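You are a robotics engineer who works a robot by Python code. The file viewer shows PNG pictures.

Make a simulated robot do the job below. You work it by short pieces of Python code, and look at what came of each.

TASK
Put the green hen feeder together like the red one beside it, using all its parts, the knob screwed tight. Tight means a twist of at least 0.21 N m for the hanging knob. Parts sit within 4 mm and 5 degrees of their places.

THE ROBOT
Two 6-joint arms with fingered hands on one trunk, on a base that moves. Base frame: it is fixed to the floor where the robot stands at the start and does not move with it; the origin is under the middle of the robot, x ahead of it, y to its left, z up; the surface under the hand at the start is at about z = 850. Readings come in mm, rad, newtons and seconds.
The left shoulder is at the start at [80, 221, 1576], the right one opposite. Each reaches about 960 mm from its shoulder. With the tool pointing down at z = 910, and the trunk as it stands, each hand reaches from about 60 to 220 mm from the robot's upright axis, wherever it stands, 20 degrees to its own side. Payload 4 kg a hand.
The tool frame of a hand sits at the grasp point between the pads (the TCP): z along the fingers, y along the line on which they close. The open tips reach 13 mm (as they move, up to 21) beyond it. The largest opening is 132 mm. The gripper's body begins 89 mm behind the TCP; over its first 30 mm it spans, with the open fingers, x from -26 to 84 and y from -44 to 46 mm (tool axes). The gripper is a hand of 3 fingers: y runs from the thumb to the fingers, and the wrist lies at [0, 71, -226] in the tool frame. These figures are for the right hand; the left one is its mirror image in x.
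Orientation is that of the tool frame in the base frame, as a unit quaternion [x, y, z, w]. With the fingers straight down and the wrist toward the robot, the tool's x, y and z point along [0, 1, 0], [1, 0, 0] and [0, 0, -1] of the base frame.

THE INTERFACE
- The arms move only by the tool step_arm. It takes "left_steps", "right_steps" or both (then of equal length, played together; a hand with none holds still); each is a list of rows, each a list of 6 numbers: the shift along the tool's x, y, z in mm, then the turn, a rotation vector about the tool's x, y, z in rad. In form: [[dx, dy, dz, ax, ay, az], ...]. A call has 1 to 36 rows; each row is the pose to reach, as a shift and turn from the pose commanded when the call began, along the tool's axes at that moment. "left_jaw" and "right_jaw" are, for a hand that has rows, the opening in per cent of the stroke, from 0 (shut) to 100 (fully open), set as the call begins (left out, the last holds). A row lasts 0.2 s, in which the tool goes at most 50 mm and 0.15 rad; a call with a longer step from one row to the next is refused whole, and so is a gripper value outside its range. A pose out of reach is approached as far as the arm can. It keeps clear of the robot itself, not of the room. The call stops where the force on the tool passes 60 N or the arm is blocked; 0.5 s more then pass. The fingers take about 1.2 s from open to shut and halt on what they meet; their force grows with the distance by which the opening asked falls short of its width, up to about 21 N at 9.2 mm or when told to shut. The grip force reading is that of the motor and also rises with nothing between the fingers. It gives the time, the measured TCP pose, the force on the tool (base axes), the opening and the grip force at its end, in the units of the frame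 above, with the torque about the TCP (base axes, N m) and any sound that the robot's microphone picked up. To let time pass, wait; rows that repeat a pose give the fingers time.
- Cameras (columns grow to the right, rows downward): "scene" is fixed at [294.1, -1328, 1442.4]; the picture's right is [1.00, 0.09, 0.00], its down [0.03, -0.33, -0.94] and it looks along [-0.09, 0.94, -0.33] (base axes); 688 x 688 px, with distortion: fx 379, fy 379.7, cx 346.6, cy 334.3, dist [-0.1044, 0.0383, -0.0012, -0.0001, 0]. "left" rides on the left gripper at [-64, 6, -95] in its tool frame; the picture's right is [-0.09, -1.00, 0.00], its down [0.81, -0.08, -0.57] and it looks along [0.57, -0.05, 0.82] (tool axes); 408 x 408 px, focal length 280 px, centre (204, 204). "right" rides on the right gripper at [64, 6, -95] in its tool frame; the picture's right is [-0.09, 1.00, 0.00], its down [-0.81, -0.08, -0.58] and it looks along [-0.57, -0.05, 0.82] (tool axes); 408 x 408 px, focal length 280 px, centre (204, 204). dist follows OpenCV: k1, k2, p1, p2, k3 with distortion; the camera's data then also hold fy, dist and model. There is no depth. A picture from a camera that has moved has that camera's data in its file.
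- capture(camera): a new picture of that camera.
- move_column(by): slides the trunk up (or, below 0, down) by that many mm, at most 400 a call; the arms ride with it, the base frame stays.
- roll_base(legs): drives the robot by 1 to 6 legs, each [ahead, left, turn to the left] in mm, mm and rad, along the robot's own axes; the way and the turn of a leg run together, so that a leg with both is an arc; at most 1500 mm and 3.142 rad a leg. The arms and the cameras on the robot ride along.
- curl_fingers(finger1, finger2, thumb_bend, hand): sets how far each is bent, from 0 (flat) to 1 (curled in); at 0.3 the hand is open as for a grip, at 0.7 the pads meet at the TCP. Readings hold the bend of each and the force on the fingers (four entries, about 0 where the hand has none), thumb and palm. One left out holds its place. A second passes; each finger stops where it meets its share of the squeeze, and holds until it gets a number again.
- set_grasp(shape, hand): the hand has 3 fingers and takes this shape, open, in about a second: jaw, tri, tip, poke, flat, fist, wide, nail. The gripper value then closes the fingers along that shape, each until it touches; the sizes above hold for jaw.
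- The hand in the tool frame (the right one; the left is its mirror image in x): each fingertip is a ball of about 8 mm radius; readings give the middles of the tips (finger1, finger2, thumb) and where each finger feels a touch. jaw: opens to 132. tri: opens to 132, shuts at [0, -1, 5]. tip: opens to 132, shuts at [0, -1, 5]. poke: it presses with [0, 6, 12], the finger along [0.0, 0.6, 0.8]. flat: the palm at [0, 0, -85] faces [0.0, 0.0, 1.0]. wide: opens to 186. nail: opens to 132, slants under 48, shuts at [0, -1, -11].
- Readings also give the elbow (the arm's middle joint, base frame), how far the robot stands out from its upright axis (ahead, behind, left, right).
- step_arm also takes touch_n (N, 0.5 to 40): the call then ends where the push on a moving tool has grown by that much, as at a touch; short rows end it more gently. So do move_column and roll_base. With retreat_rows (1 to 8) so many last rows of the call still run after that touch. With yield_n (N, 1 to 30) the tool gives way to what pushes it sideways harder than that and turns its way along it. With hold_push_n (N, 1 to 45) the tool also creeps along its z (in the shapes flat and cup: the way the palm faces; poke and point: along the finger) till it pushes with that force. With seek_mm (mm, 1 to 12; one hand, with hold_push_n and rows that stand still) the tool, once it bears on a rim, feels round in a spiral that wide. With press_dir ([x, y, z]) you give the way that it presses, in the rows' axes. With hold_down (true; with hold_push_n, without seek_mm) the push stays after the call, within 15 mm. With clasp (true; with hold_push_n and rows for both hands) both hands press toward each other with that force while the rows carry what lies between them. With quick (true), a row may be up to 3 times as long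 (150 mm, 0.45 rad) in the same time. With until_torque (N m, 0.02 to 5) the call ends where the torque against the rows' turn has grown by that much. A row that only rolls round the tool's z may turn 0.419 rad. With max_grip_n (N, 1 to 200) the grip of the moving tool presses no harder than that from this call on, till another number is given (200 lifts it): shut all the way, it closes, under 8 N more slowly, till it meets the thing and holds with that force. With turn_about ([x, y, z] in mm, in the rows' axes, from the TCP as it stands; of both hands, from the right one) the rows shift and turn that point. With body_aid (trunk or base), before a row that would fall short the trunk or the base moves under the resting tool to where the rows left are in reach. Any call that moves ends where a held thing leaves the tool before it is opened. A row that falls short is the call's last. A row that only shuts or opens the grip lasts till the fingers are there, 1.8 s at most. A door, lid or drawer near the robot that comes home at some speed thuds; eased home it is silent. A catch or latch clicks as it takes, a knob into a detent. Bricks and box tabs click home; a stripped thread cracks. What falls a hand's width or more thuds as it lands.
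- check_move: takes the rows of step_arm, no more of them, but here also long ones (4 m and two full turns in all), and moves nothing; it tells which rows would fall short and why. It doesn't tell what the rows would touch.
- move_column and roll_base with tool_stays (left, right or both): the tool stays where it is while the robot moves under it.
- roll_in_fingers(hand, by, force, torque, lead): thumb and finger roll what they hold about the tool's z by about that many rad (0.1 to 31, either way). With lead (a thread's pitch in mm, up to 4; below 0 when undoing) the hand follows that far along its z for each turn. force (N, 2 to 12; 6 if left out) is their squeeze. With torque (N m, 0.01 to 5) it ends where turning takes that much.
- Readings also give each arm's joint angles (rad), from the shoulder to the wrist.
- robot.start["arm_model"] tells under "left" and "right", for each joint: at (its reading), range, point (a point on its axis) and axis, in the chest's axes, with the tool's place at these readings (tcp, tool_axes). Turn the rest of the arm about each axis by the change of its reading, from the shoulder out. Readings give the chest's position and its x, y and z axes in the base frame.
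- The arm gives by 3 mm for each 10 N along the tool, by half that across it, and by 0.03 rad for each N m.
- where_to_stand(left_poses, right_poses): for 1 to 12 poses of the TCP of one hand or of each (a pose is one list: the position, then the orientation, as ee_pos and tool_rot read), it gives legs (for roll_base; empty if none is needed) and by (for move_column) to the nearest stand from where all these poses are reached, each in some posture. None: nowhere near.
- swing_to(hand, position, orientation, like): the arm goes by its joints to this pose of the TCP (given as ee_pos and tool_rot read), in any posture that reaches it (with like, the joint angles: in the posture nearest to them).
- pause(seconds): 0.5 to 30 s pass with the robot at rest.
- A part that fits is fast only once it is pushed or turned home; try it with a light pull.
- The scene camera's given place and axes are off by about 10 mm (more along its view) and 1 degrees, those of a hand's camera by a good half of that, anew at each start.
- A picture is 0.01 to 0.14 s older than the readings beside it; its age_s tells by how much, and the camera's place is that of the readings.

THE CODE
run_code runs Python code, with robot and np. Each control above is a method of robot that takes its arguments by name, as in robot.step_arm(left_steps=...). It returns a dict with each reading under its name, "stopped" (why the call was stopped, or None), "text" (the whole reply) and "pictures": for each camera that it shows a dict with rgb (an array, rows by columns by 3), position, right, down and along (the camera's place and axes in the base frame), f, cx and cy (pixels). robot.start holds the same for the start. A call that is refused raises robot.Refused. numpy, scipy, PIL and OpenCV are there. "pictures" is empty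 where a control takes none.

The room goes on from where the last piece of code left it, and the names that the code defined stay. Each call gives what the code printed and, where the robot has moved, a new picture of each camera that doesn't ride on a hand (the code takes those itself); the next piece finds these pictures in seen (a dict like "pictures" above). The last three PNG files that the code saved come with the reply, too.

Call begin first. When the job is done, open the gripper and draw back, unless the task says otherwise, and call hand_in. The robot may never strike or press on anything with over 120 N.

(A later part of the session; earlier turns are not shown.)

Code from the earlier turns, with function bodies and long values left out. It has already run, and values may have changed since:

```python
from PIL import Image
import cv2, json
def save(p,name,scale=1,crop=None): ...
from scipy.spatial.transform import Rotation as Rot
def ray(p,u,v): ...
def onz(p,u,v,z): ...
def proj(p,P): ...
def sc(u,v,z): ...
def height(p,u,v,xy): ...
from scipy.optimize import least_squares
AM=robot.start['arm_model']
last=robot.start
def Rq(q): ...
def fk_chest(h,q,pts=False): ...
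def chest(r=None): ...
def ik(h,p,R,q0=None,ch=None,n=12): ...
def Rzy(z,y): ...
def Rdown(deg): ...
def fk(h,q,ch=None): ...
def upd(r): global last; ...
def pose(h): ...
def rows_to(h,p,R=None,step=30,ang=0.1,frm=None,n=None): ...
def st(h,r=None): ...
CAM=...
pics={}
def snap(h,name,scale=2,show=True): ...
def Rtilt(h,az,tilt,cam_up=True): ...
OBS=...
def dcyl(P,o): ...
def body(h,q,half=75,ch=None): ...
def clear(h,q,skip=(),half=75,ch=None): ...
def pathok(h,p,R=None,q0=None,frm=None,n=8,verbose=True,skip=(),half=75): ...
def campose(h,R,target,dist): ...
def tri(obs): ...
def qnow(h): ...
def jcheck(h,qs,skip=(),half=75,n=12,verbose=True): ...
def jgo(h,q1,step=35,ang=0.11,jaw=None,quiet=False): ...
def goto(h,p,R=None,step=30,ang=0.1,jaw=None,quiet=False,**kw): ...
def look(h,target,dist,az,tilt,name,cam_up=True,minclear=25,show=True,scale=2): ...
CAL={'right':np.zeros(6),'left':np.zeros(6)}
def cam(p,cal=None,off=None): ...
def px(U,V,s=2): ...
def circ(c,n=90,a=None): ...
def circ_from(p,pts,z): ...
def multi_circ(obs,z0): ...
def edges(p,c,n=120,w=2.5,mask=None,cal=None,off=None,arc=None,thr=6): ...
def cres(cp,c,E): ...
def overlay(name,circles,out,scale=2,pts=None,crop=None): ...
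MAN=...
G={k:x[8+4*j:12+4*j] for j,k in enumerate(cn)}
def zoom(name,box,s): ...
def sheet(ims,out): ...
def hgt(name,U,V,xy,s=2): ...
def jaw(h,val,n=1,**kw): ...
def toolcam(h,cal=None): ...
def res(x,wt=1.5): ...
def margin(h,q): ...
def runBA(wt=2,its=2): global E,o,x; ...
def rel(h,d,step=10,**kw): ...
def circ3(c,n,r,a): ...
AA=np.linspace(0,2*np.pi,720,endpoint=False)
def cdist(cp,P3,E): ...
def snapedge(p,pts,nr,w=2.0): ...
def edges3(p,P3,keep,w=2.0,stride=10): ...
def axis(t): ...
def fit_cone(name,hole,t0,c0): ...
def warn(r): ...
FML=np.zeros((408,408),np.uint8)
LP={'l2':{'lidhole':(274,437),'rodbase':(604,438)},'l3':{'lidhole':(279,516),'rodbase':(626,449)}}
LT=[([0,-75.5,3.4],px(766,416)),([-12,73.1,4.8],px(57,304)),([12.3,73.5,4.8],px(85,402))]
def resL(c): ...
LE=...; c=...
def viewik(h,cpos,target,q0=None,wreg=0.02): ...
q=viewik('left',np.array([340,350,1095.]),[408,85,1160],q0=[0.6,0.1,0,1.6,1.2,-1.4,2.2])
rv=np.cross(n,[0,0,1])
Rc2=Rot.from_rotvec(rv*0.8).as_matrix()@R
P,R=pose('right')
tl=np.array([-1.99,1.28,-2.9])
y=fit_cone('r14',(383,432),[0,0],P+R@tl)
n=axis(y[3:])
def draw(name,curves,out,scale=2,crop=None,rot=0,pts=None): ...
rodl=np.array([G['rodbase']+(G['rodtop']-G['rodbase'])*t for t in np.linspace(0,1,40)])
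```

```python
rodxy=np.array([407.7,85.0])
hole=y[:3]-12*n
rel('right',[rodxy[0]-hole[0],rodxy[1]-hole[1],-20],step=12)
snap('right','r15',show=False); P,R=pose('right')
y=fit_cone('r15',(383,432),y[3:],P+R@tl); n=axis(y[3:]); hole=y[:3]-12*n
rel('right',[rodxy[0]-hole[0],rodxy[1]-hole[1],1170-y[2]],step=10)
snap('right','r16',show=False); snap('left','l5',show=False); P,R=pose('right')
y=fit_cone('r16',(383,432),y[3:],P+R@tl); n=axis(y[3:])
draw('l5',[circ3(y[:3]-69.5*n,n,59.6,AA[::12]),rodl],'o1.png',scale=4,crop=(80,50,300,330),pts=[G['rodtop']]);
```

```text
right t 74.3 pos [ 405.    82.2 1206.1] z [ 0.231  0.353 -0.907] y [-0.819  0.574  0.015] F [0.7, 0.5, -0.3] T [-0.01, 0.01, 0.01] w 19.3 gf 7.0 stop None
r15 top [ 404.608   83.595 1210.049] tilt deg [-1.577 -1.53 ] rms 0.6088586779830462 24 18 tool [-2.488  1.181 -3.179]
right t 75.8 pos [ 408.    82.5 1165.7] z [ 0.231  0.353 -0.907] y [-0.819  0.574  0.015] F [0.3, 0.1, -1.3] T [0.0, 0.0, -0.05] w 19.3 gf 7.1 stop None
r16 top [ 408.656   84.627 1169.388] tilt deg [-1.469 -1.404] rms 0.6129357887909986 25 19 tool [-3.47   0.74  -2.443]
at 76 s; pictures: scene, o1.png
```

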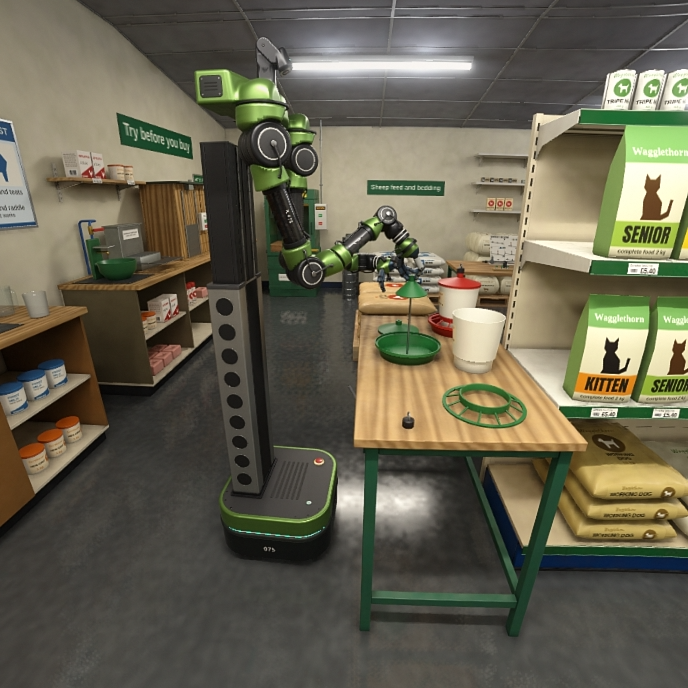

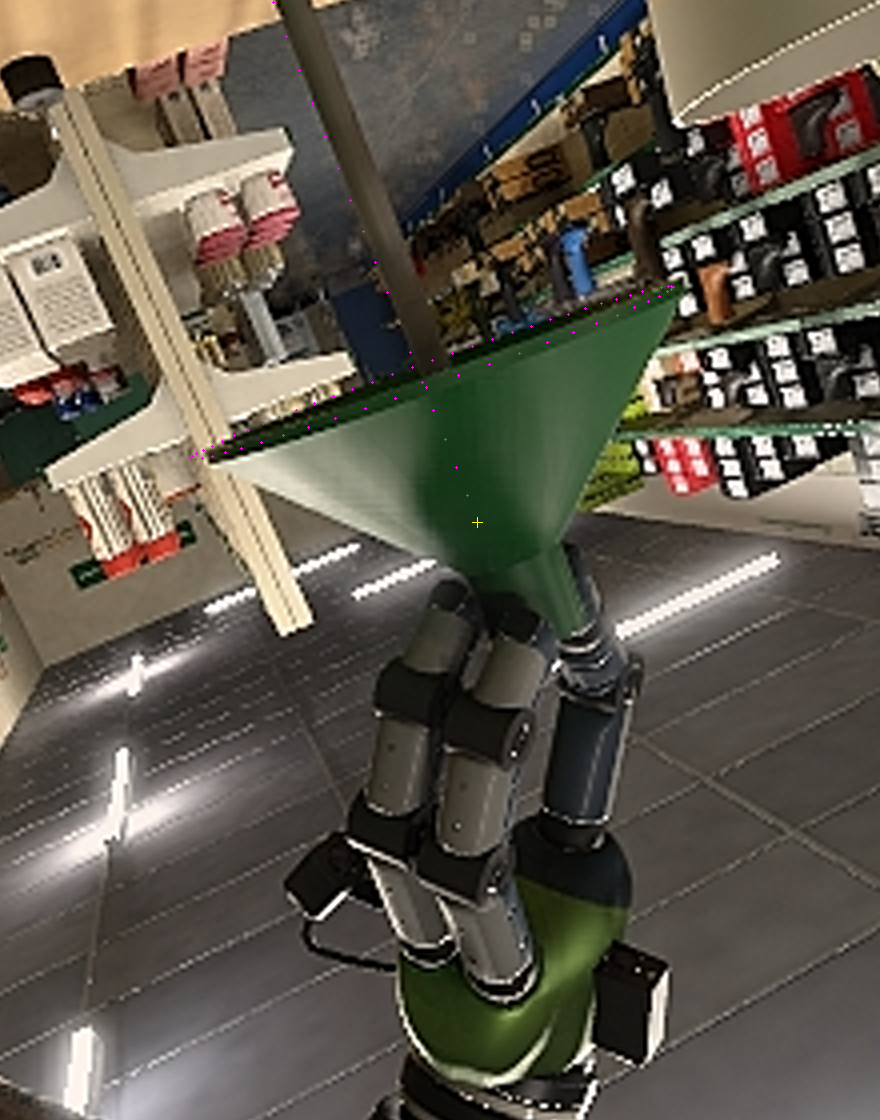

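```python
r=rel('right',[0,0,-45],step=2,touch_n=2)
jaw('right',0,n=3); print(last['right_mean force'])
snap('right','r17');
```

```text
>> stopped in row 6 (right hand): the force on the tool changed by as much as was asked; the commanded pose now lies on the row's line, as far along as the tool got
right t 77.5 pos [ 409.1   82.  1158.9] z [ 0.231  0.353 -0.907] y [-0.819  0.574  0.015] F [-0.6, 0.2, 0.6] T [0.0, 0.03, 0.01] w 18.9 gf 7.8 stop stopped in row 6 (right hand): the force on the tool changed by as much as was asked; the commanded pose now lies on the row's line, as far along as the tool got
right w 17.7 gf 6.9 tips [[11.3, 13.6, 3.9], [-12.1, 16.9, 4.7], [0.0, -18.2, 4.0]] ff [3.3, 3.3, 0.0, 0.0, 5.8, 0.1] bend [0.67, 0.65, 0.65]
[-0.56, -0.03, 0.22]
at 78 s; pictures: scene, r17.png
```

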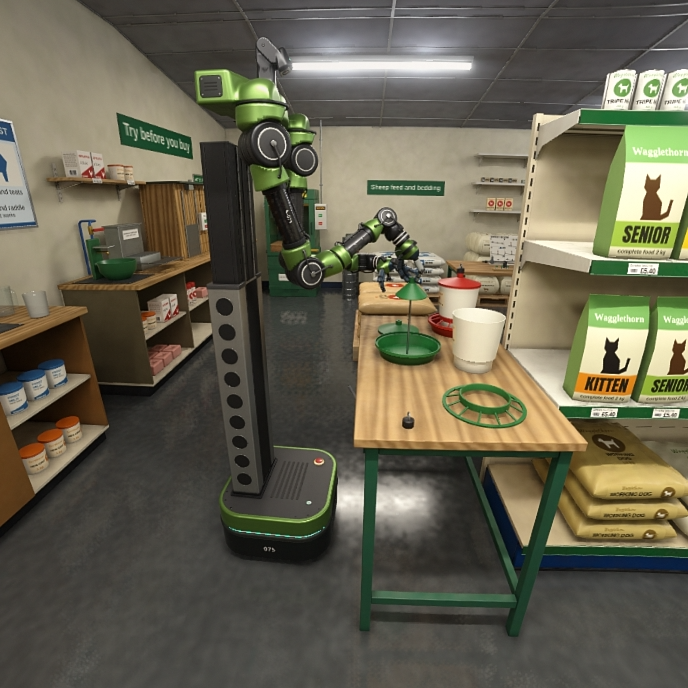

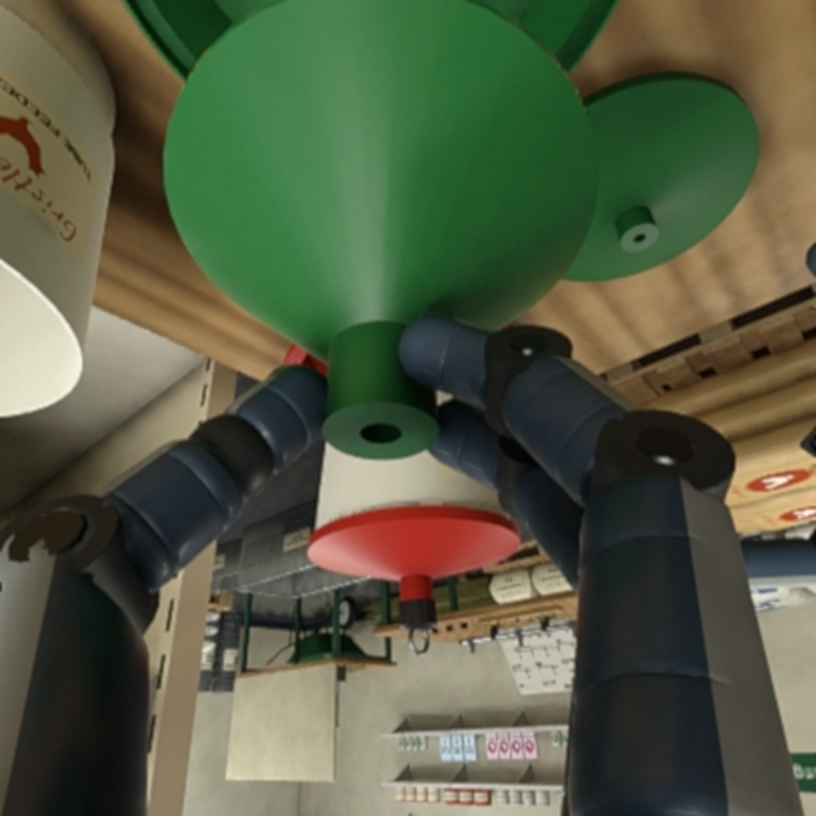

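```python
P,R=pose('right')
y=fit_cone('r17',(380,432),y[3:]+np.array([-0.03,0]),P+R@tl); n=axis(y[3:])
print('hole at 22 below',y[:3]-22*n)
snap('left','l6',show=False)
draw('l6',[circ3(y[:3]-69.5*n,n,59.6,AA[::12]),rodl,circ3(y[:3],n,13,AA[::30])],'o1.png',scale=5,crop=(100,60,280,250),pts=[G['rodtop']]);
draw('r17',[circ3(y[:3]-69.5*n,n,59.6,AA[::12]),circ3(y[:3],n,13,AA[::30])],'o2.png',scale=3,crop=(60,0,330,260),pts=[G['rodtop']]);
```

```text
r17 top [ 408.858   82.564 1163.401] tilt deg [-2.    -1.236] rms 0.6840461838240773 7 18 tool [-2.154  0.782 -3.619]
hole at 22 below [ 409.625   83.038 1141.419]
at 78 s; pictures: o1.png, o2.png
```

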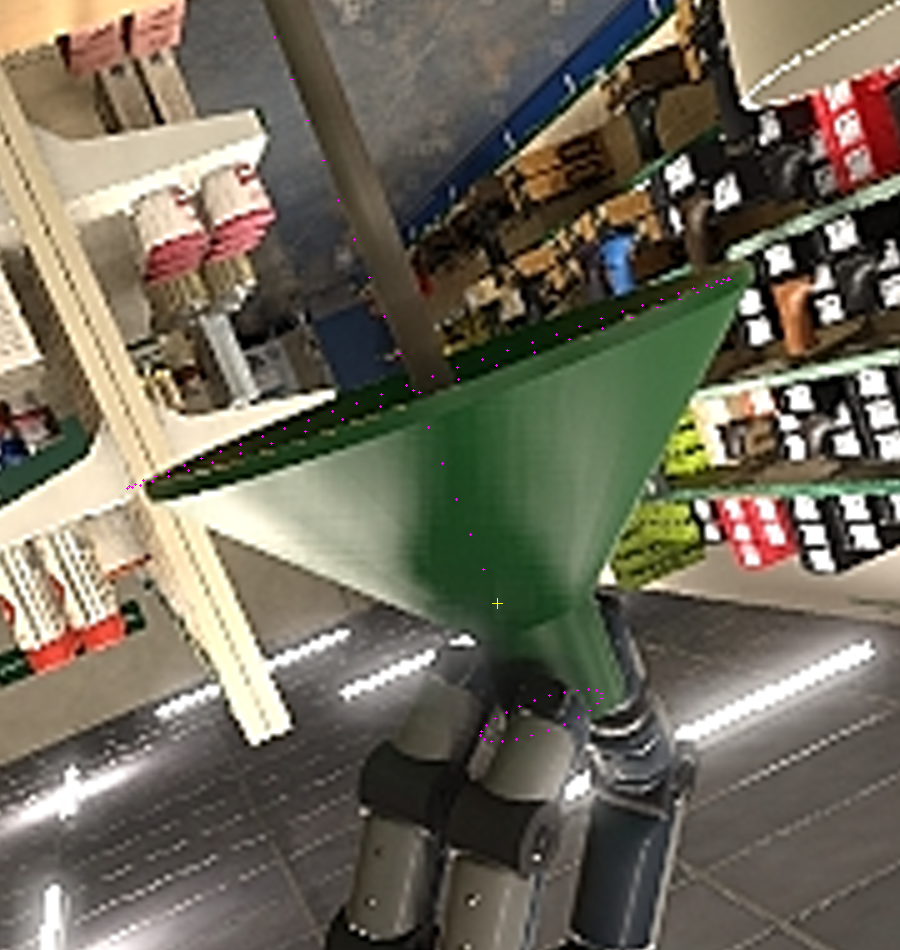

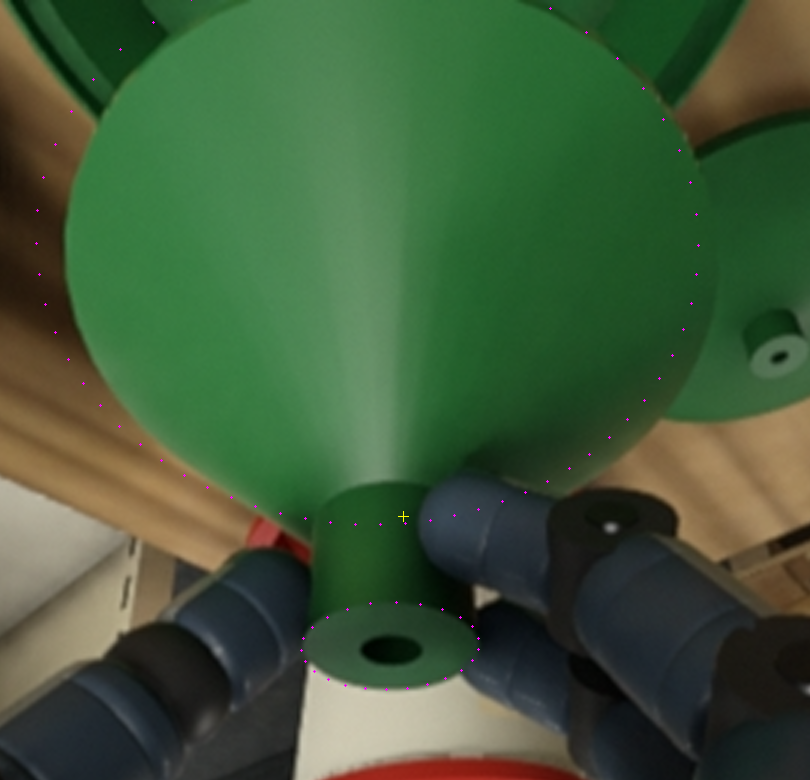

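```python
y=fit_cone('r17',(380,432),[0.0,-0.07],y[:3]); y=fit_cone('r17',(380,432),y[3:],y[:3]); n=axis(y[3:])
print('hole at 22 below',y[:3]-22*n)
draw('r17',[circ3(y[:3]-69.5*n,n,59.6,AA[::12]),circ3(y[:3],n,13,AA[::30])],'o2.png',scale=3,crop=(60,0,330,260),pts=[G['rodtop']]);
```

```text
r17 top [ 409.469   83.266 1162.976] tilt deg [-0.306 -3.758] rms 0.6330504983193432 26 18 tool [-2.815  0.679 -2.845]
r17 top [ 409.506   83.294 1162.953] tilt deg [-0.421 -3.787] rms 0.6445633435479242 26 18 tool [-2.845  0.664 -2.806]
hole at 22 below [ 409.667   84.745 1141.002]
at 78 s; pictures: o2.png
```

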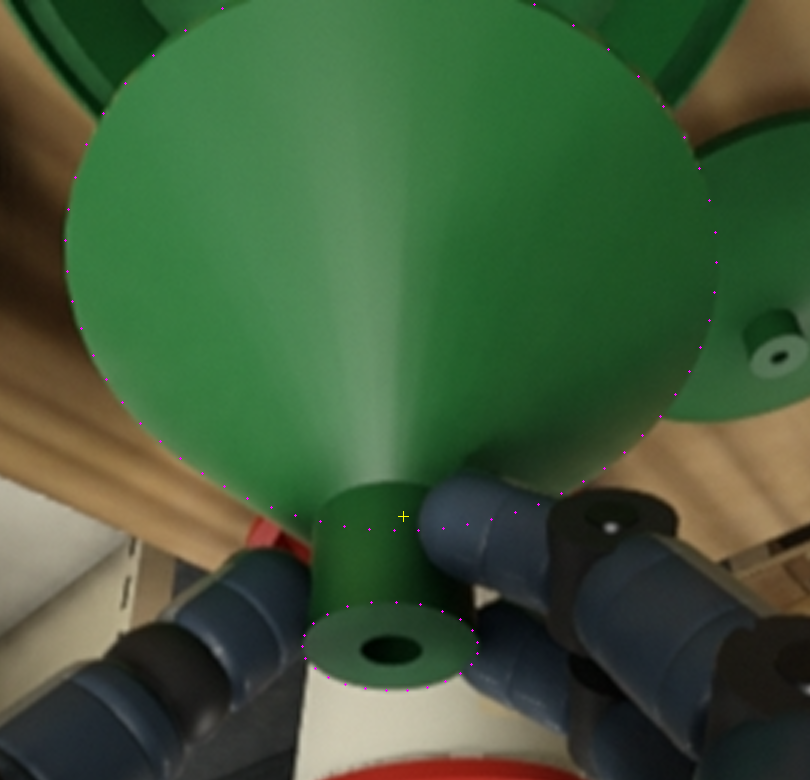

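```python
def fmean(h,n=4):
    r=upd(robot.step_arm(**{h+'_steps':[[0]*6]*n})); warn(r); print(h,'Fmean',r[h+'_mean force'],'T',r[h+'_ft_torque'],'w',r[h+'_gripper_width'],'ff',r[h+'_finger forces']); return np.array(r[h+'_mean force'])
rel('right',[-2,1.5,0],step=1.5); fmean('right')
r=rel('right',[0,0,-30],step=1.2,touch_n=2.2); fmean('right')
snap('right','r18');
```

```text
right t 78.9 pos [ 407.6   84.  1157.8] z [ 0.231  0.353 -0.907] y [-0.819  0.574  0.015] F [-0.2, 0.1, 0.3] T [-0.01, 0.02, -0.02] w 17.7 gf 7.0 stop None
right Fmean [0.1, 0.02, -0.11] T [0.01, 0.05, -0.01] w 17.7 ff [3.1, 3.2, 0.0, 0.0, 5.9, 0.1]
right t 85.3 pos [ 406.9   84.4 1130. ] z [ 0.232  0.351 -0.907] y [-0.817  0.577  0.014] F [-0.3, -0.8, 0.2] T [0.0, 0.01, -0.04] w 19.1 gf 7.3 stop None
right Fmean [0.05, -0.63, -0.41] T [0.0, -0.02, -0.01] w 19.1 ff [3.6, 3.7, 0.1, 0.0, 6.6, 0.0]
at 86 s; pictures: scene, r18.png
```

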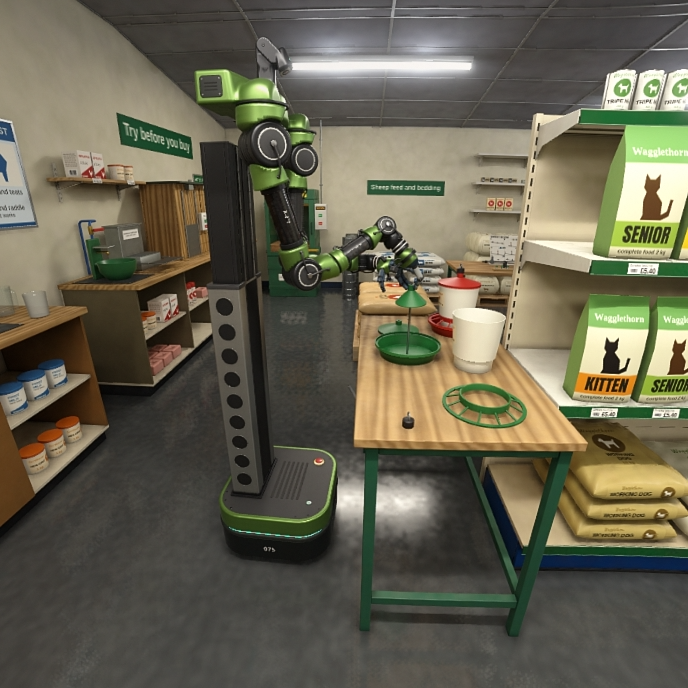

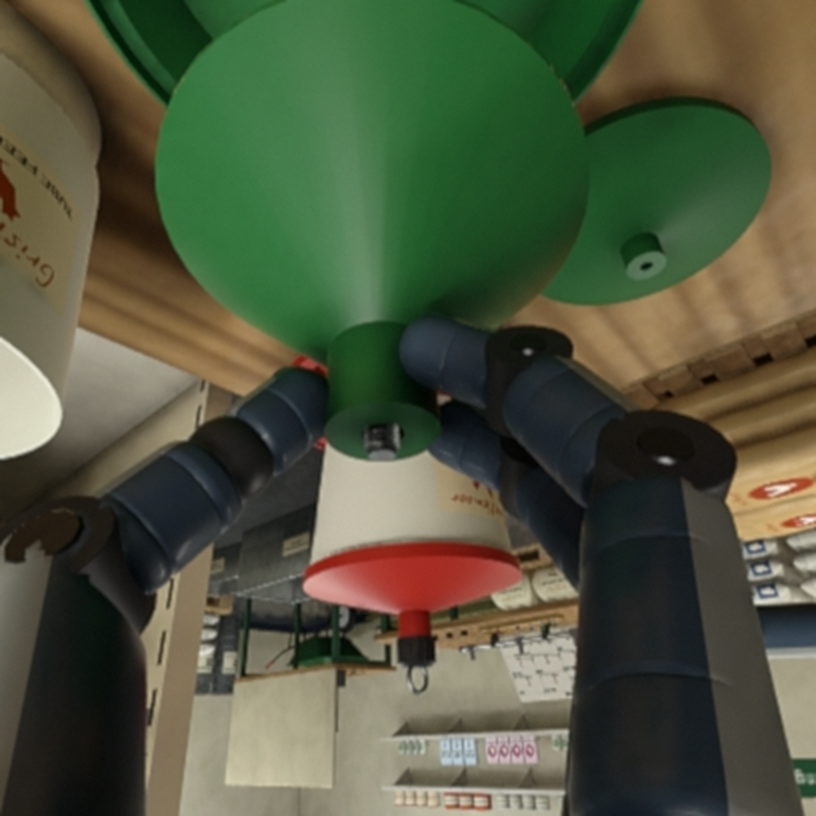

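```python
def relrot(h,d,rv,about=(0,0,0),step=10,ang=0.05,**kw):
    """shift d (base) and turn rv (base axes) about a tool point"""
    p,R=pose(h); a=np.array(about,float); R2=Rot.from_rotvec(rv).as_matrix()@R
    return goto(h,p+R@a+np.array(d,float)-R2@a,R2,step=step,ang=ang,**kw)
hv=np.array([np.cos(np.radians(55)),np.sin(np.radians(55)),0])
ax=np.cross([0,0,-1],hv)
rel('right',[0,-0.6,-20],step=4,touch_n=3); fmean('right')
relrot('right',[0,0,-55],ax*np.radians(4),about=(0,0,4),step=4,touch_n=3); fmean('right')
snap('right','r19',show=False)
q=viewik('left',np.array([250,300,1120.]),[408,85,1130]); jcheck('left',[q])
```

```text
right t 88.0 pos [ 406.7   83.3 1109.1] z [ 0.231  0.353 -0.907] y [-0.819  0.574  0.015] F [0.5, 0.0, -0.4] T [-0.01, 0.0, 0.0] w 19.2 gf 7.2 stop None
right Fmean [0.23, 0.54, 0.04] T [0.01, 0.01, 0.01] w 19.2 ff [3.8, 4.0, 0.0, 0.0, 6.3, 0.0]
right t 92.1 pos [ 408.2   83.2 1054.2] z [ 0.267  0.398 -0.877] y [-0.819  0.574  0.011] F [-0.6, 0.3, 1.5] T [-0.06, 0.03, -0.02] w 19.2 gf 7.2 stop None
right Fmean [-0.46, 0.59, 0.88] T [-0.03, 0.05, -0.02] w 19.7 ff [4.6, 4.5, 0.1, 0.0, 6.4, 0.0]
q [ 0.605 -0.33   0.     2.022  1.206 -1.017  2.922] campos err [ 39.  29. -12.] dir err 0.029187699414998797 tcp [ 337.  225. 1116.]
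jclear (72, 'other')
at 93 s; pictures: scene
```

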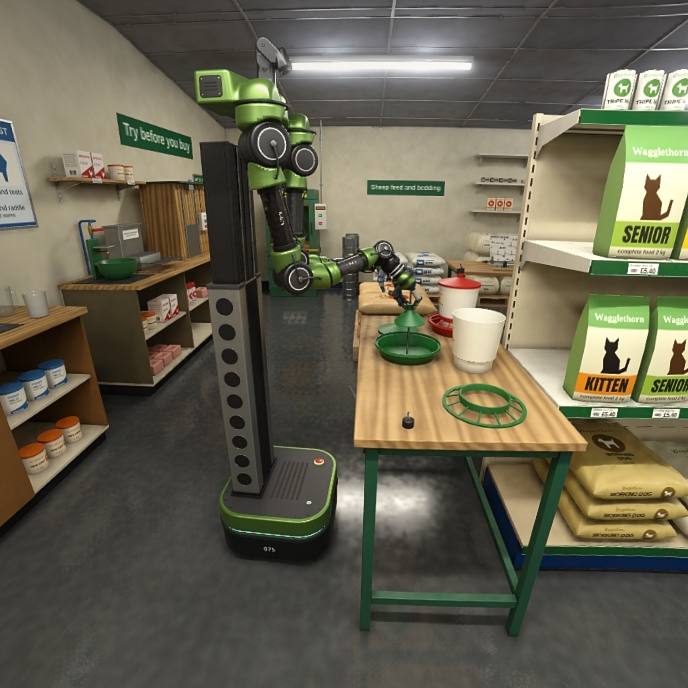

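```python
q=viewik('left',np.array([300,335,1105.]),[408,85,1095]); jcheck('left',[q]); jgo('left',q)
snap('left','l7',show=False)
Image.fromarray(pics['l7']['rgb']).rotate(180).crop((70,40,340,350)).resize((810,930),Image.BICUBIC).save('z1.png')
```

```text
q [ 0.565 -0.33   0.     2.009  1.192 -0.952  2.758] campos err [ 0.  0. -0.] dir err 0.00014777234121894512 tcp [ 346.  230. 1099.]
jclear (67, 'other')
left t 94.4 pos [ 346.5  230.3 1100.8] z [ 0.45  -0.677 -0.583] y [-0.892 -0.316 -0.322] F [1.6, 0.2, -0.3] T [0.01, 0.0, -0.02] w 132.0 gf 0.0 stop None
  q [ 0.567 -0.326  0.     2.005  1.19  -0.953  2.761] want [ 0.565 -0.33   0.     2.009  1.192 -0.952  2.758]
at 94 s; pictures: scene, z1.png
```

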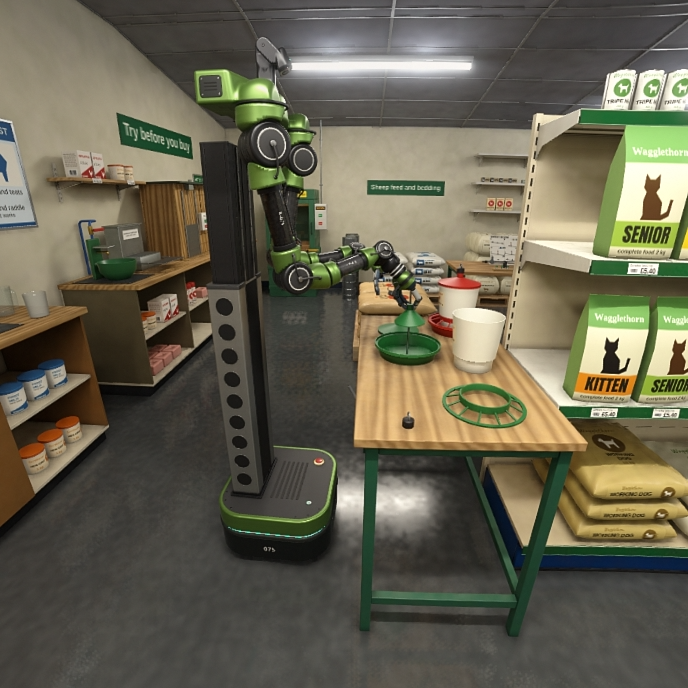

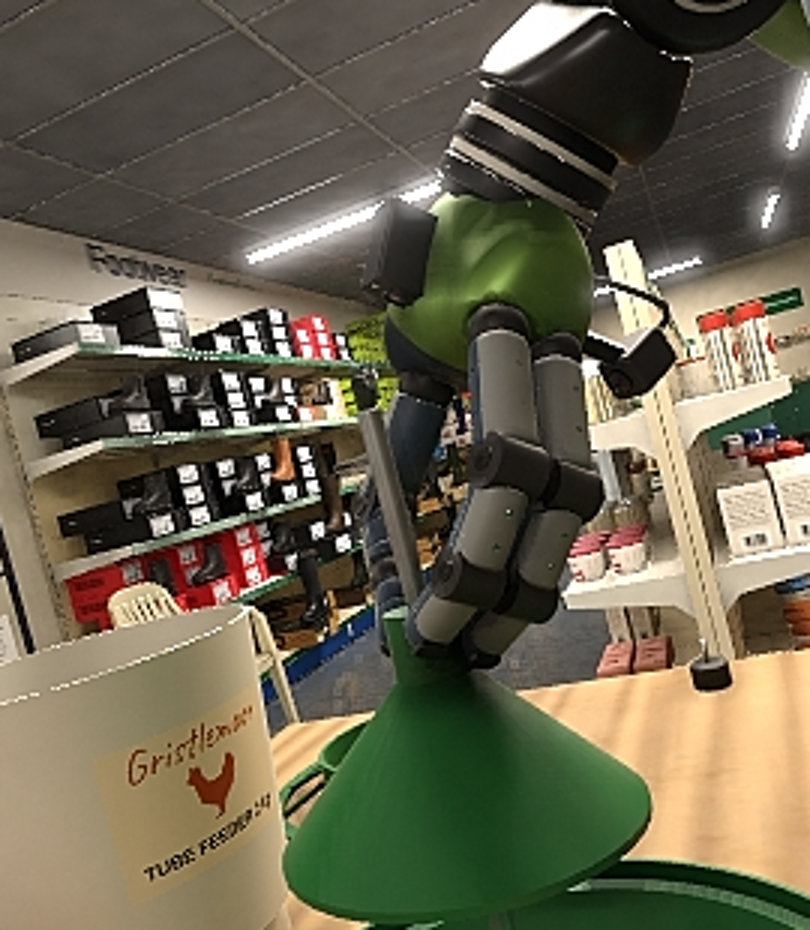

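```python
pathok('right',pose('right')[0]+[0,0,-135],skip=('rod','pan'),half=45)
r=rel('right',[-0.4,0.3,-60],step=4,touch_n=3); fmean('right')
if not r['stopped']:
    r=rel('right',[0,0,-60],step=4,touch_n=3); fmean('right')
snap('right','r20');
```

```text
path err 0.0 jump 0.07 clear (46, 'table') q [-0.66   0.121  0.     1.294 -0.7   -0.88  -1.376]
right t 98.2 pos [406.7  82.8 994.7] z [ 0.267  0.398 -0.877] y [-0.819  0.574  0.011] F [1.8, -0.1, 0.6] T [-0.01, 0.01, 0.02] w 19.7 gf 6.3 stop None
right Fmean [0.38, 0.56, 0.27] T [-0.02, 0.02, -0.02] w 19.7 ff [4.4, 4.2, 0.0, 0.1, 6.2, 0.0]
right t 103.3 pos [406.3  83.4 935.6] z [ 0.267  0.398 -0.877] y [-0.819  0.574  0.011] F [-0.1, -1.4, 0.5] T [-0.04, 0.03, 0.0] w 19.7 gf 7.2 stop None
right Fmean [0.17, -1.17, 0.18] T [-0.03, 0.01, -0.02] w 19.7 ff [4.1, 3.8, 0.1, 0.1, 6.7, 0.0]
at 104 s; pictures: scene, r20.png
```

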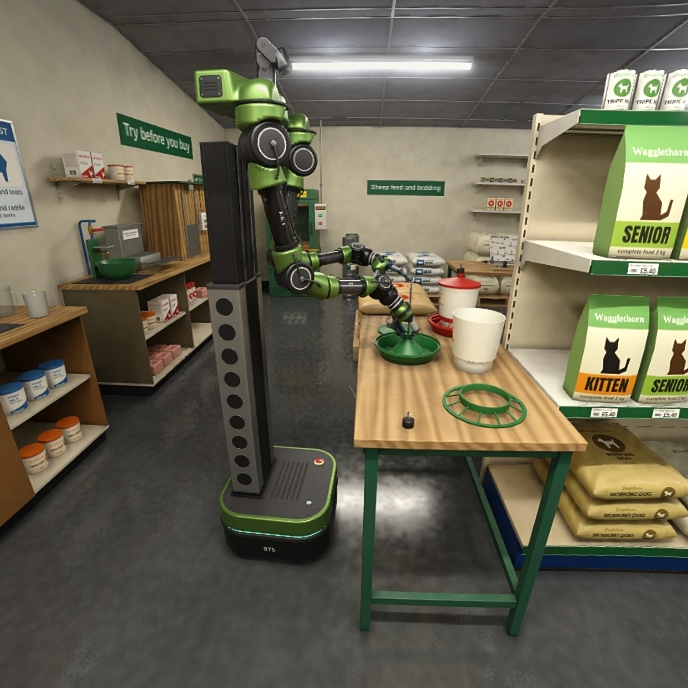

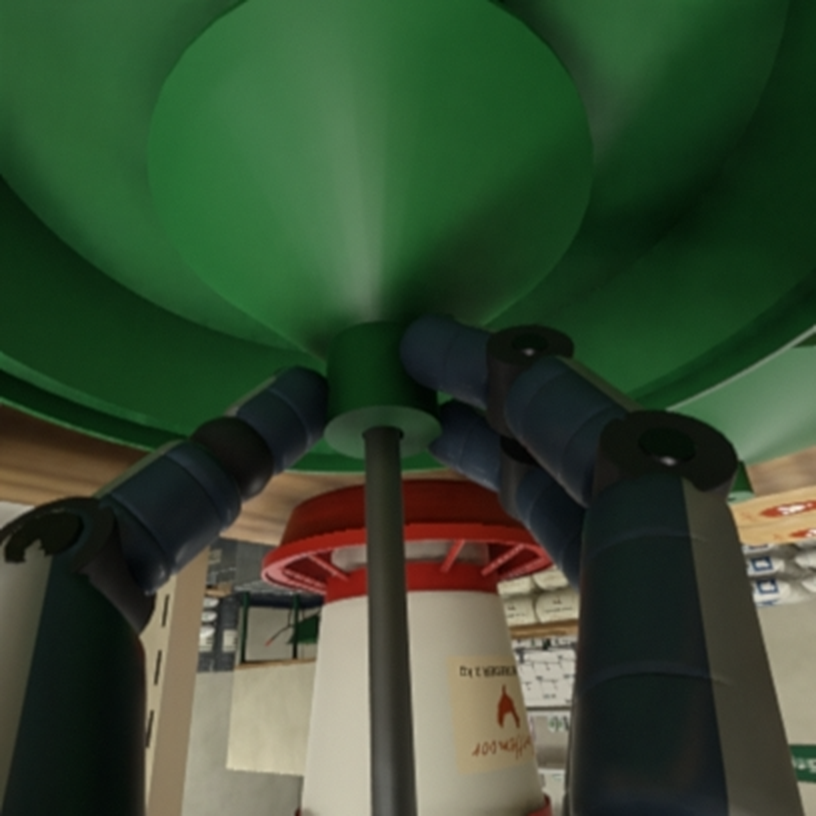

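```python
r=rel('right',[0,-0.7,-20],step=1.2,touch_n=2.5); fmean('right')
```

```text
>> stopped in row 15 (right hand): the force on the tool changed by as much as was asked; the commanded pose now lies on the row's line, as far along as the tool got
right t 107.6 pos [407.4  83.  920.7] z [ 0.264  0.396 -0.879] y [-0.818  0.576  0.014] F [-0.2, 0.4, 0.7] T [-0.01, 0.08, -0.02] w 19.3 gf 8.9 stop stopped in row 15 (right hand): the force on the tool changed by as much as was asked; the commanded pose now lies on the row's line, as far along as the tool got
right Fmean [0.4, 0.71, 0.66] T [-0.05, 0.04, 0.0] w 19.1 ff [5.1, 4.7, 0.0, 0.0, 6.4, 0.1]
at 109 s; pictures: scene
```

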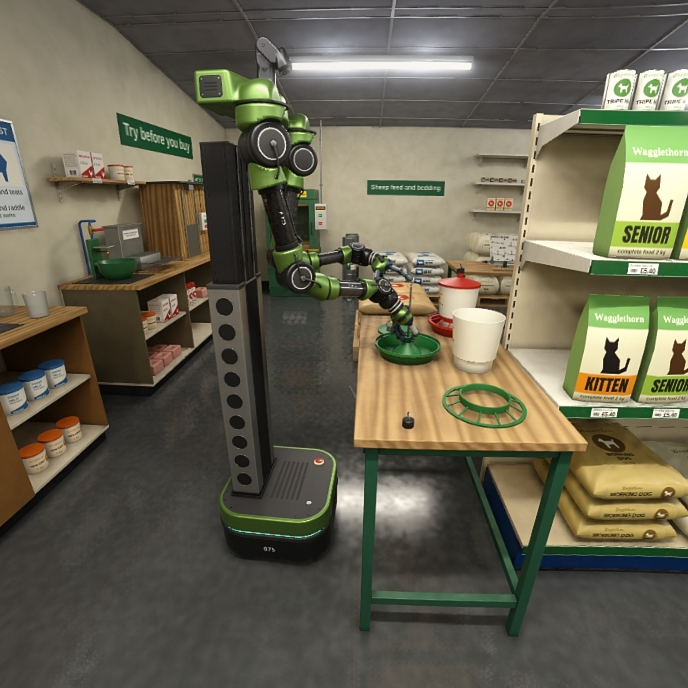

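```python
jaw('right',45,n=3)
P,R=pose('right')
goto('right',P-R[:,2]*50-hv*15,R,step=10,touch_n=4)
P,R=pose('right')
goto('right',P-hv*40+[0,0,70],R,step=20)
snap('right','r21');
```

```text
right w 58.9 gf 0.1 tips [[11.9, 37.2, 5.1], [-12.0, 36.8, 5.9], [-0.2, -38.7, 3.9]] ff [0.0, 0.1, 0.0, 0.0, 0.1, 0.1] bend [0.52, 0.52, 0.52]
right t 113.1 pos [385.3  51.9 963.3] z [ 0.266  0.4   -0.877] y [-0.819  0.573  0.013] F [0.4, 0.0, -1.3] T [0.01, -0.03, -0.02] w 58.9 gf 0.0 stop None
right t 114.7 pos [ 361.3   17.1 1033.5] z [ 0.266  0.4   -0.877] y [-0.819  0.573  0.013] F [0.1, 1.0, 0.0] T [-0.02, -0.01, -0.01] w 58.9 gf 0.0 stop None
at 115 s; pictures: scene, r21.png
```

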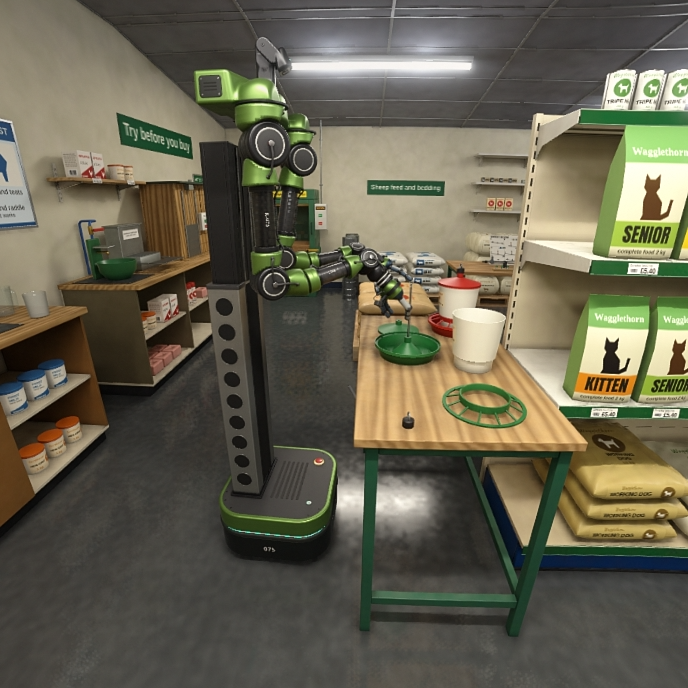

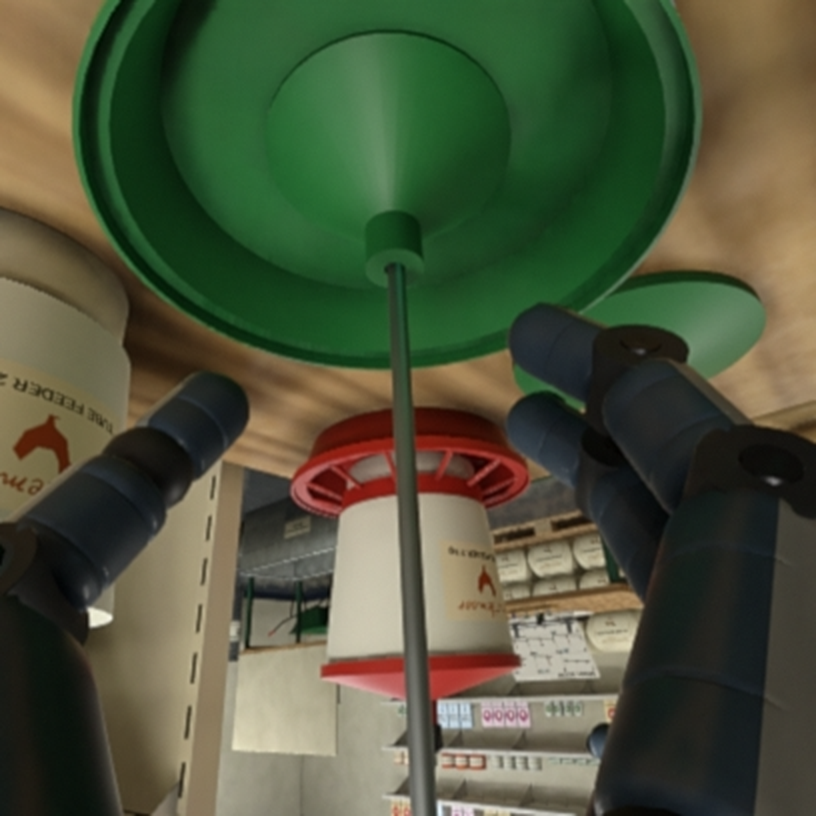

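```python
P,R=pose('right')
pathok('right',[480,-200,1080],R); goto('right',[480,-200,1080],R)
r=upd(robot.set_grasp(shape='wide',hand='right')); print(r['right_gripper_width'],r['right_fingertips'],r['right_bend'])
jaw('right',80,n=3,max_grip_n=200); snap('right','r22')
jaw('right',100,n=3);
```

```text
path err 0.0 jump 0.1 clear (76, 'rod') q [ 0.073  0.074  0.     1.821 -0.009 -1.075 -2.415]
right t 117.1 pos [ 480.4 -201.2 1079.3] z [ 0.267  0.4   -0.877] y [-0.818  0.575  0.013] F [-0.4, 0.3, -0.3] T [0.0, 0.01, 0.05] w 58.9 gf 0.1 stop None
183.7 [[12.5, 100.3, -11.0], [-12.6, 100.2, -11.6], [-0.3, -101.4, -13.1]] [0.04, 0.04, 0.24]
right w 149.7 gf 0.1 tips [[11.9, 82.5, -0.3], [-12.2, 82.8, 1.4], [0.0, -81.8, -0.3]] ff [0.0, 0.0, 0.0, 0.0, 0.0, 0.1] bend [0.22, 0.23, 0.31]
right w 184.8 gf 0.1 tips [[11.5, 102.5, -12.9], [-12.0, 100.2, -10.8], [-0.4, -103.0, -15.2]] ff [0.0, 0.0, 0.1, 0.0, 0.0, 0.0] bend [0.02, 0.04, 0.16]
at 121 s; pictures: scene, r22.png
```

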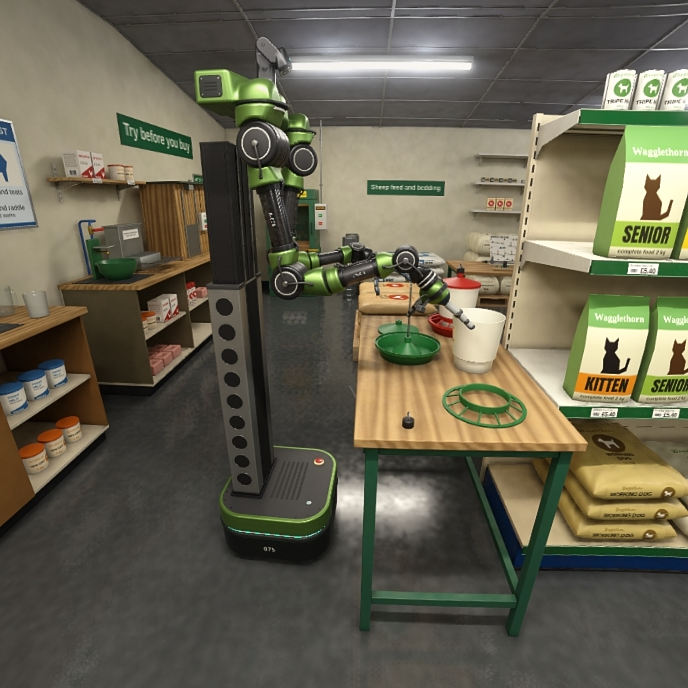

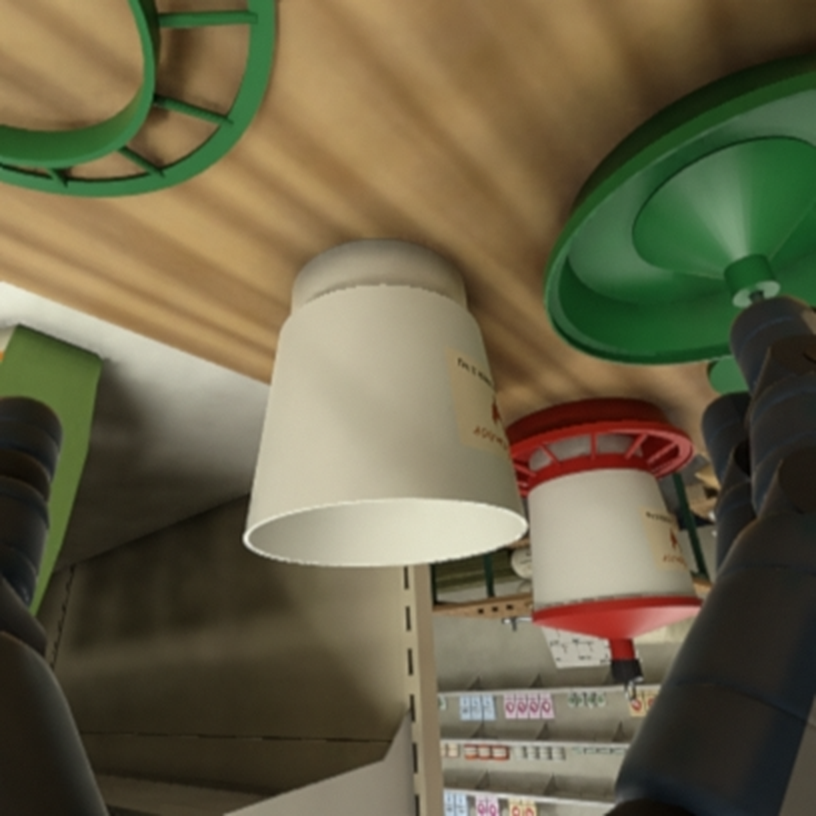

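```python
MAN['collar']={'r6':[(440,236),(541,338),(436,437),(334,337)],'r4':[(755,143),(661,245),(682,190)]}
gc=G['grille'][:2]
def on_cyl(name,uv,c,r,near=True,s=2):
    o,d=ray(cam(pics[name]),*px(*uv,s)); oc=o[:2]-np.array(c[:2]); a=d[:2]@d[:2]; b=oc@d[:2]; cc=oc@oc-r*r
    t=(-b+(-1 if near else 1)*np.sqrt(max(b*b-a*cc,0)))/a; X=o+t*d; return round(X[2],1),round(np.degrees(np.arctan2(X[1]-c[1],X[0]-c[0])),1)
print('collar top',on_cyl('r9',(245,171),gc,75),'bottom',on_cyl('r9',(250,194),gc,75), 'r22 far top',on_cyl('r22',(40,166),gc,75,False),on_cyl('r22',(40,132),gc,71,False))
ang=lambda X,c: np.degrees(np.arctan2(X[1]-c[1],X[0]-c[0]))
print('green spokes',[round(ang(onz(cam(pics['r6']),*px(*uv),857),gc)%30,1) for uv in [(454,204),(524,231),(575,286),(586,360),(559,432),(497,481),(420,490),(347,461),(301,402),(294,328),(323,262),(381,216)]])
RED=multi_circ({'l2':[(96,125),(415,120),(265,261)],'l3':[(349,235),(300,166),(33,240)],'r7':[(202,122),(409,95),(370,57)],'r3':[(232,65),(498,50)],'r21':[(291,487),(529,475)]},901); print(RED)
rc=RED[0][:2]
print('red spokes',[round(ang(onz(cam(pics['l2']),*px(*uv),902),rc)%30,1) for uv in [(250,245),(324,231),(377,186),(398,123),(180,220),(128,170)]])
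print('red label',on_cyl('l3',(165,187),rc,84),'green label',on_cyl('l3',(688,185),G['hoprim'],84),on_cyl('r7',(520,195),G['hoprim'],84))
print('red collar top',on_cyl('l3',(200,277),rc,76),'bottom',on_cyl('l3',(200,291),rc,75),'lid edge low',on_cyl('r22',(610,600),rc,96), on_cyl('r10',(490,704),rc,96))
for nm,uvs in [('r10',[(499,738),(500,760),(501,783),(504,806)]),('r18',[(415,611),(416,636),(417,664),(418,693)])]:
    print(nm,[hgt(nm,*uv,rc).round(1) for uv in uvs])
print('hopper shoulder',on_cyl('r22',(380,285),G['hoprim'],76),'base',on_cyl('r22',(380,239),G['hoprim'],69))
overlay('r9',[[*gc,887,75],[*gc,865,75],G['grille']],'o1.png',scale=3,crop=(20,0,250,160))
```

```text
collar top (np.float64(886.5), np.float64(174.4)) bottom (np.float64(867.2), np.float64(171.5)) r22 far top (np.float64(885.0), np.float64(46.6)) (np.float64(864.8), np.float64(44.6))
green spokes [np.float64(8.9), np.float64(8.3), np.float64(8.4), np.float64(9.1), np.float64(9.5), np.float64(9.7), np.float64(10.3), np.float64(9.9), np.float64(10.3), np.float64(10.0), np.float64(10.0), np.float64(9.2)]
(array([647.074, 396.171, 901.887, 127.226]), np.float64(2.0604557990124306))
red spokes [np.float64(2.1), np.float64(1.9), np.float64(1.7), np.float64(2.6), np.float64(2.6), np.float64(2.7)]
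red label (np.float64(1007.3), np.float64(-179.5)) green label (np.float64(978.5), np.float64(171.1)) (np.float64(976.9), np.float64(164.4))
red collar top (np.float64(924.1), np.float64(-176.8)) bottom (np.float64(909.1), np.float64(-179.2)) lid edge low (np.float64(1072.0), np.float64(-108.2)) (np.float64(1070.4), np.float64(-118.8))
r10 [array([ 645.4,  397.2, 1105.4]), array([ 646.5,  396.5, 1126.1]), array([ 647.6,  395.9, 1147.1]), array([ 646.9,  396.3, 1167.4])]
r18 [array([ 645.7,  397.3, 1106. ]), array([ 645.9,  397.1, 1126. ]), array([ 646.2,  396.9, 1147.5]), array([ 646.5,  396.6, 1168.8])]
hopper shoulder (np.float64(897.7), np.float64(-132.3)) base (np.float64(851.6), np.float64(-133.6))
at 121 s; pictures: o1.png
```

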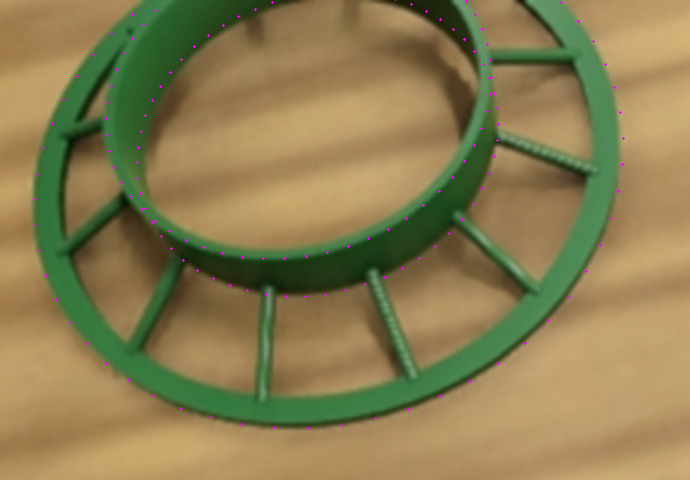

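```python
OBS.update({'red':(647,396,130,850,925),'red2':(647,396,97,850,1106),'redk':(647,396,20,850,1170),'hopper':(648,-2.5,93,850,1050)})
c0,C0=chest()
for dz in [0,-60,-120]:
  for az in [-8.5,21.5,51.5]:
    q,e=ik('right',np.array([620,-292,877.]),Rtilt('right',az,33,False),q0=[0.1,0.5,0,0.8,-0.5,-0.9,-1.5],ch=(c0+[0,0,dz],C0)); print(dz,az,q,round(e,3))
q=np.array([-0.6,0.3,0,2,-0.6,-1.7,-1.8])
for p in [(480,-200,1190),(407,84,1190),(407,84,918)]:
    q,e=ik('right',np.array(p,float),Rtilt('right',44,33,False),q0=q); print(p,q,e,clear('right',q,half=90,skip=('rod','pan')))
```

```text
0 -8.5 [-0.017  0.711  0.     0.211 -1.136 -0.836 -0.432] 0.119
0 21.5 [ 0.094  0.693  0.     0.211 -1.338 -0.404 -0.678] 0.035
0 51.5 [ 0.208  0.687  0.     0.259  0.575 -0.077 -3.001] 0.1
-60 -8.5 [-0.034  0.604  0.     0.586 -0.967 -1.034 -0.717] 0.0
-60 21.5 [ 0.094  0.466  0.     0.823 -0.725 -0.618 -1.37 ] 0.0
-60 51.5 [ 0.227  0.562  0.     0.66   0.282 -0.369 -2.701] 0.0
-120 -8.5 [-0.034  0.498  0.     0.953 -0.865 -1.194 -0.948] 0.0
-120 21.5 [ 0.094  0.401  0.     1.107 -0.569 -0.794 -1.574] 0.0
-120 51.5 [ 0.227  0.472  0.     0.996  0.176 -0.609 -2.582] 0.0
(480, -200, 1190) [ 0.032  0.121  0.     2.081 -0.153 -1.343 -2.191] 9.355307465852997e-15 (202, 'hopper')
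(407, 84, 1190) [-0.723  0.191  0.     1.989 -0.671 -1.575 -1.622] 1.4352112967601621e-15 (98, 'other')
(407, 84, 918) [-0.724  0.116  0.     1.27  -0.846 -0.982 -1.058] 3.997953325636226e-12 (44, 'table')
at 121 s; pictures: none, as the robot has not moved
```

```python
P,R=pose('left'); pathok('left',P+[10,90,60],R); goto('left',P+[10,90,60],R)
Rg=Rtilt('right',21.5,33,False)
pathok('right',[560,-280,1050],Rg,half=102); goto('right',[560,-280,1050],Rg)
r=upd(robot.move_column(by=-70)); warn(r); print(last['chest position'])
pathok('right',[620,-292,950],Rg,half=102); goto('right',[620,-292,950],Rg)
snap('right','r23',show=False)
overlay('r23',[[*gc,886,75],[*gc,865,75],G['grille']],'o1.png')
```

```text
path err 0.0 jump 0.05 clear (138, 'red2') q [ 0.783 -0.129  0.     2.015  1.176 -1.232  2.891]
left t 122.3 pos [ 357.1  320.2 1160.4] z [ 0.45  -0.677 -0.583] y [-0.892 -0.316 -0.322] F [0.6, 1.0, 0.3] T [-0.05, 0.01, 0.03] w 132.0 gf 0.0 stop None
path err 0.0 jump 0.09 clear (105, 'hopper') q [ 0.084  0.209  0.     1.538 -0.48  -1.006 -1.716]
right t 124.0 pos [ 558.8 -278.8 1048.1] z [ 0.51   0.201 -0.836] y [-0.364  0.931  0.002] F [-0.8, 0.3, 0.3] T [0.0, -0.02, -0.02] w 184.8 gf 0.1 stop None
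[-114.4, -0.4, 1507.9]
path err 0.0 jump 0.05 clear (39, 'grille') q [ 0.094  0.385  0.     1.199 -0.532 -0.858 -1.628]
right t 126.5 pos [ 618.2 -292.8  950. ] z [ 0.501  0.2   -0.842] y [-0.366  0.931  0.004] F [-0.5, -1.2, 1.1] T [0.0, -0.03, 0.03] w 184.8 gf 0.0 stop None
at 127 s; pictures: scene, o1.png
```

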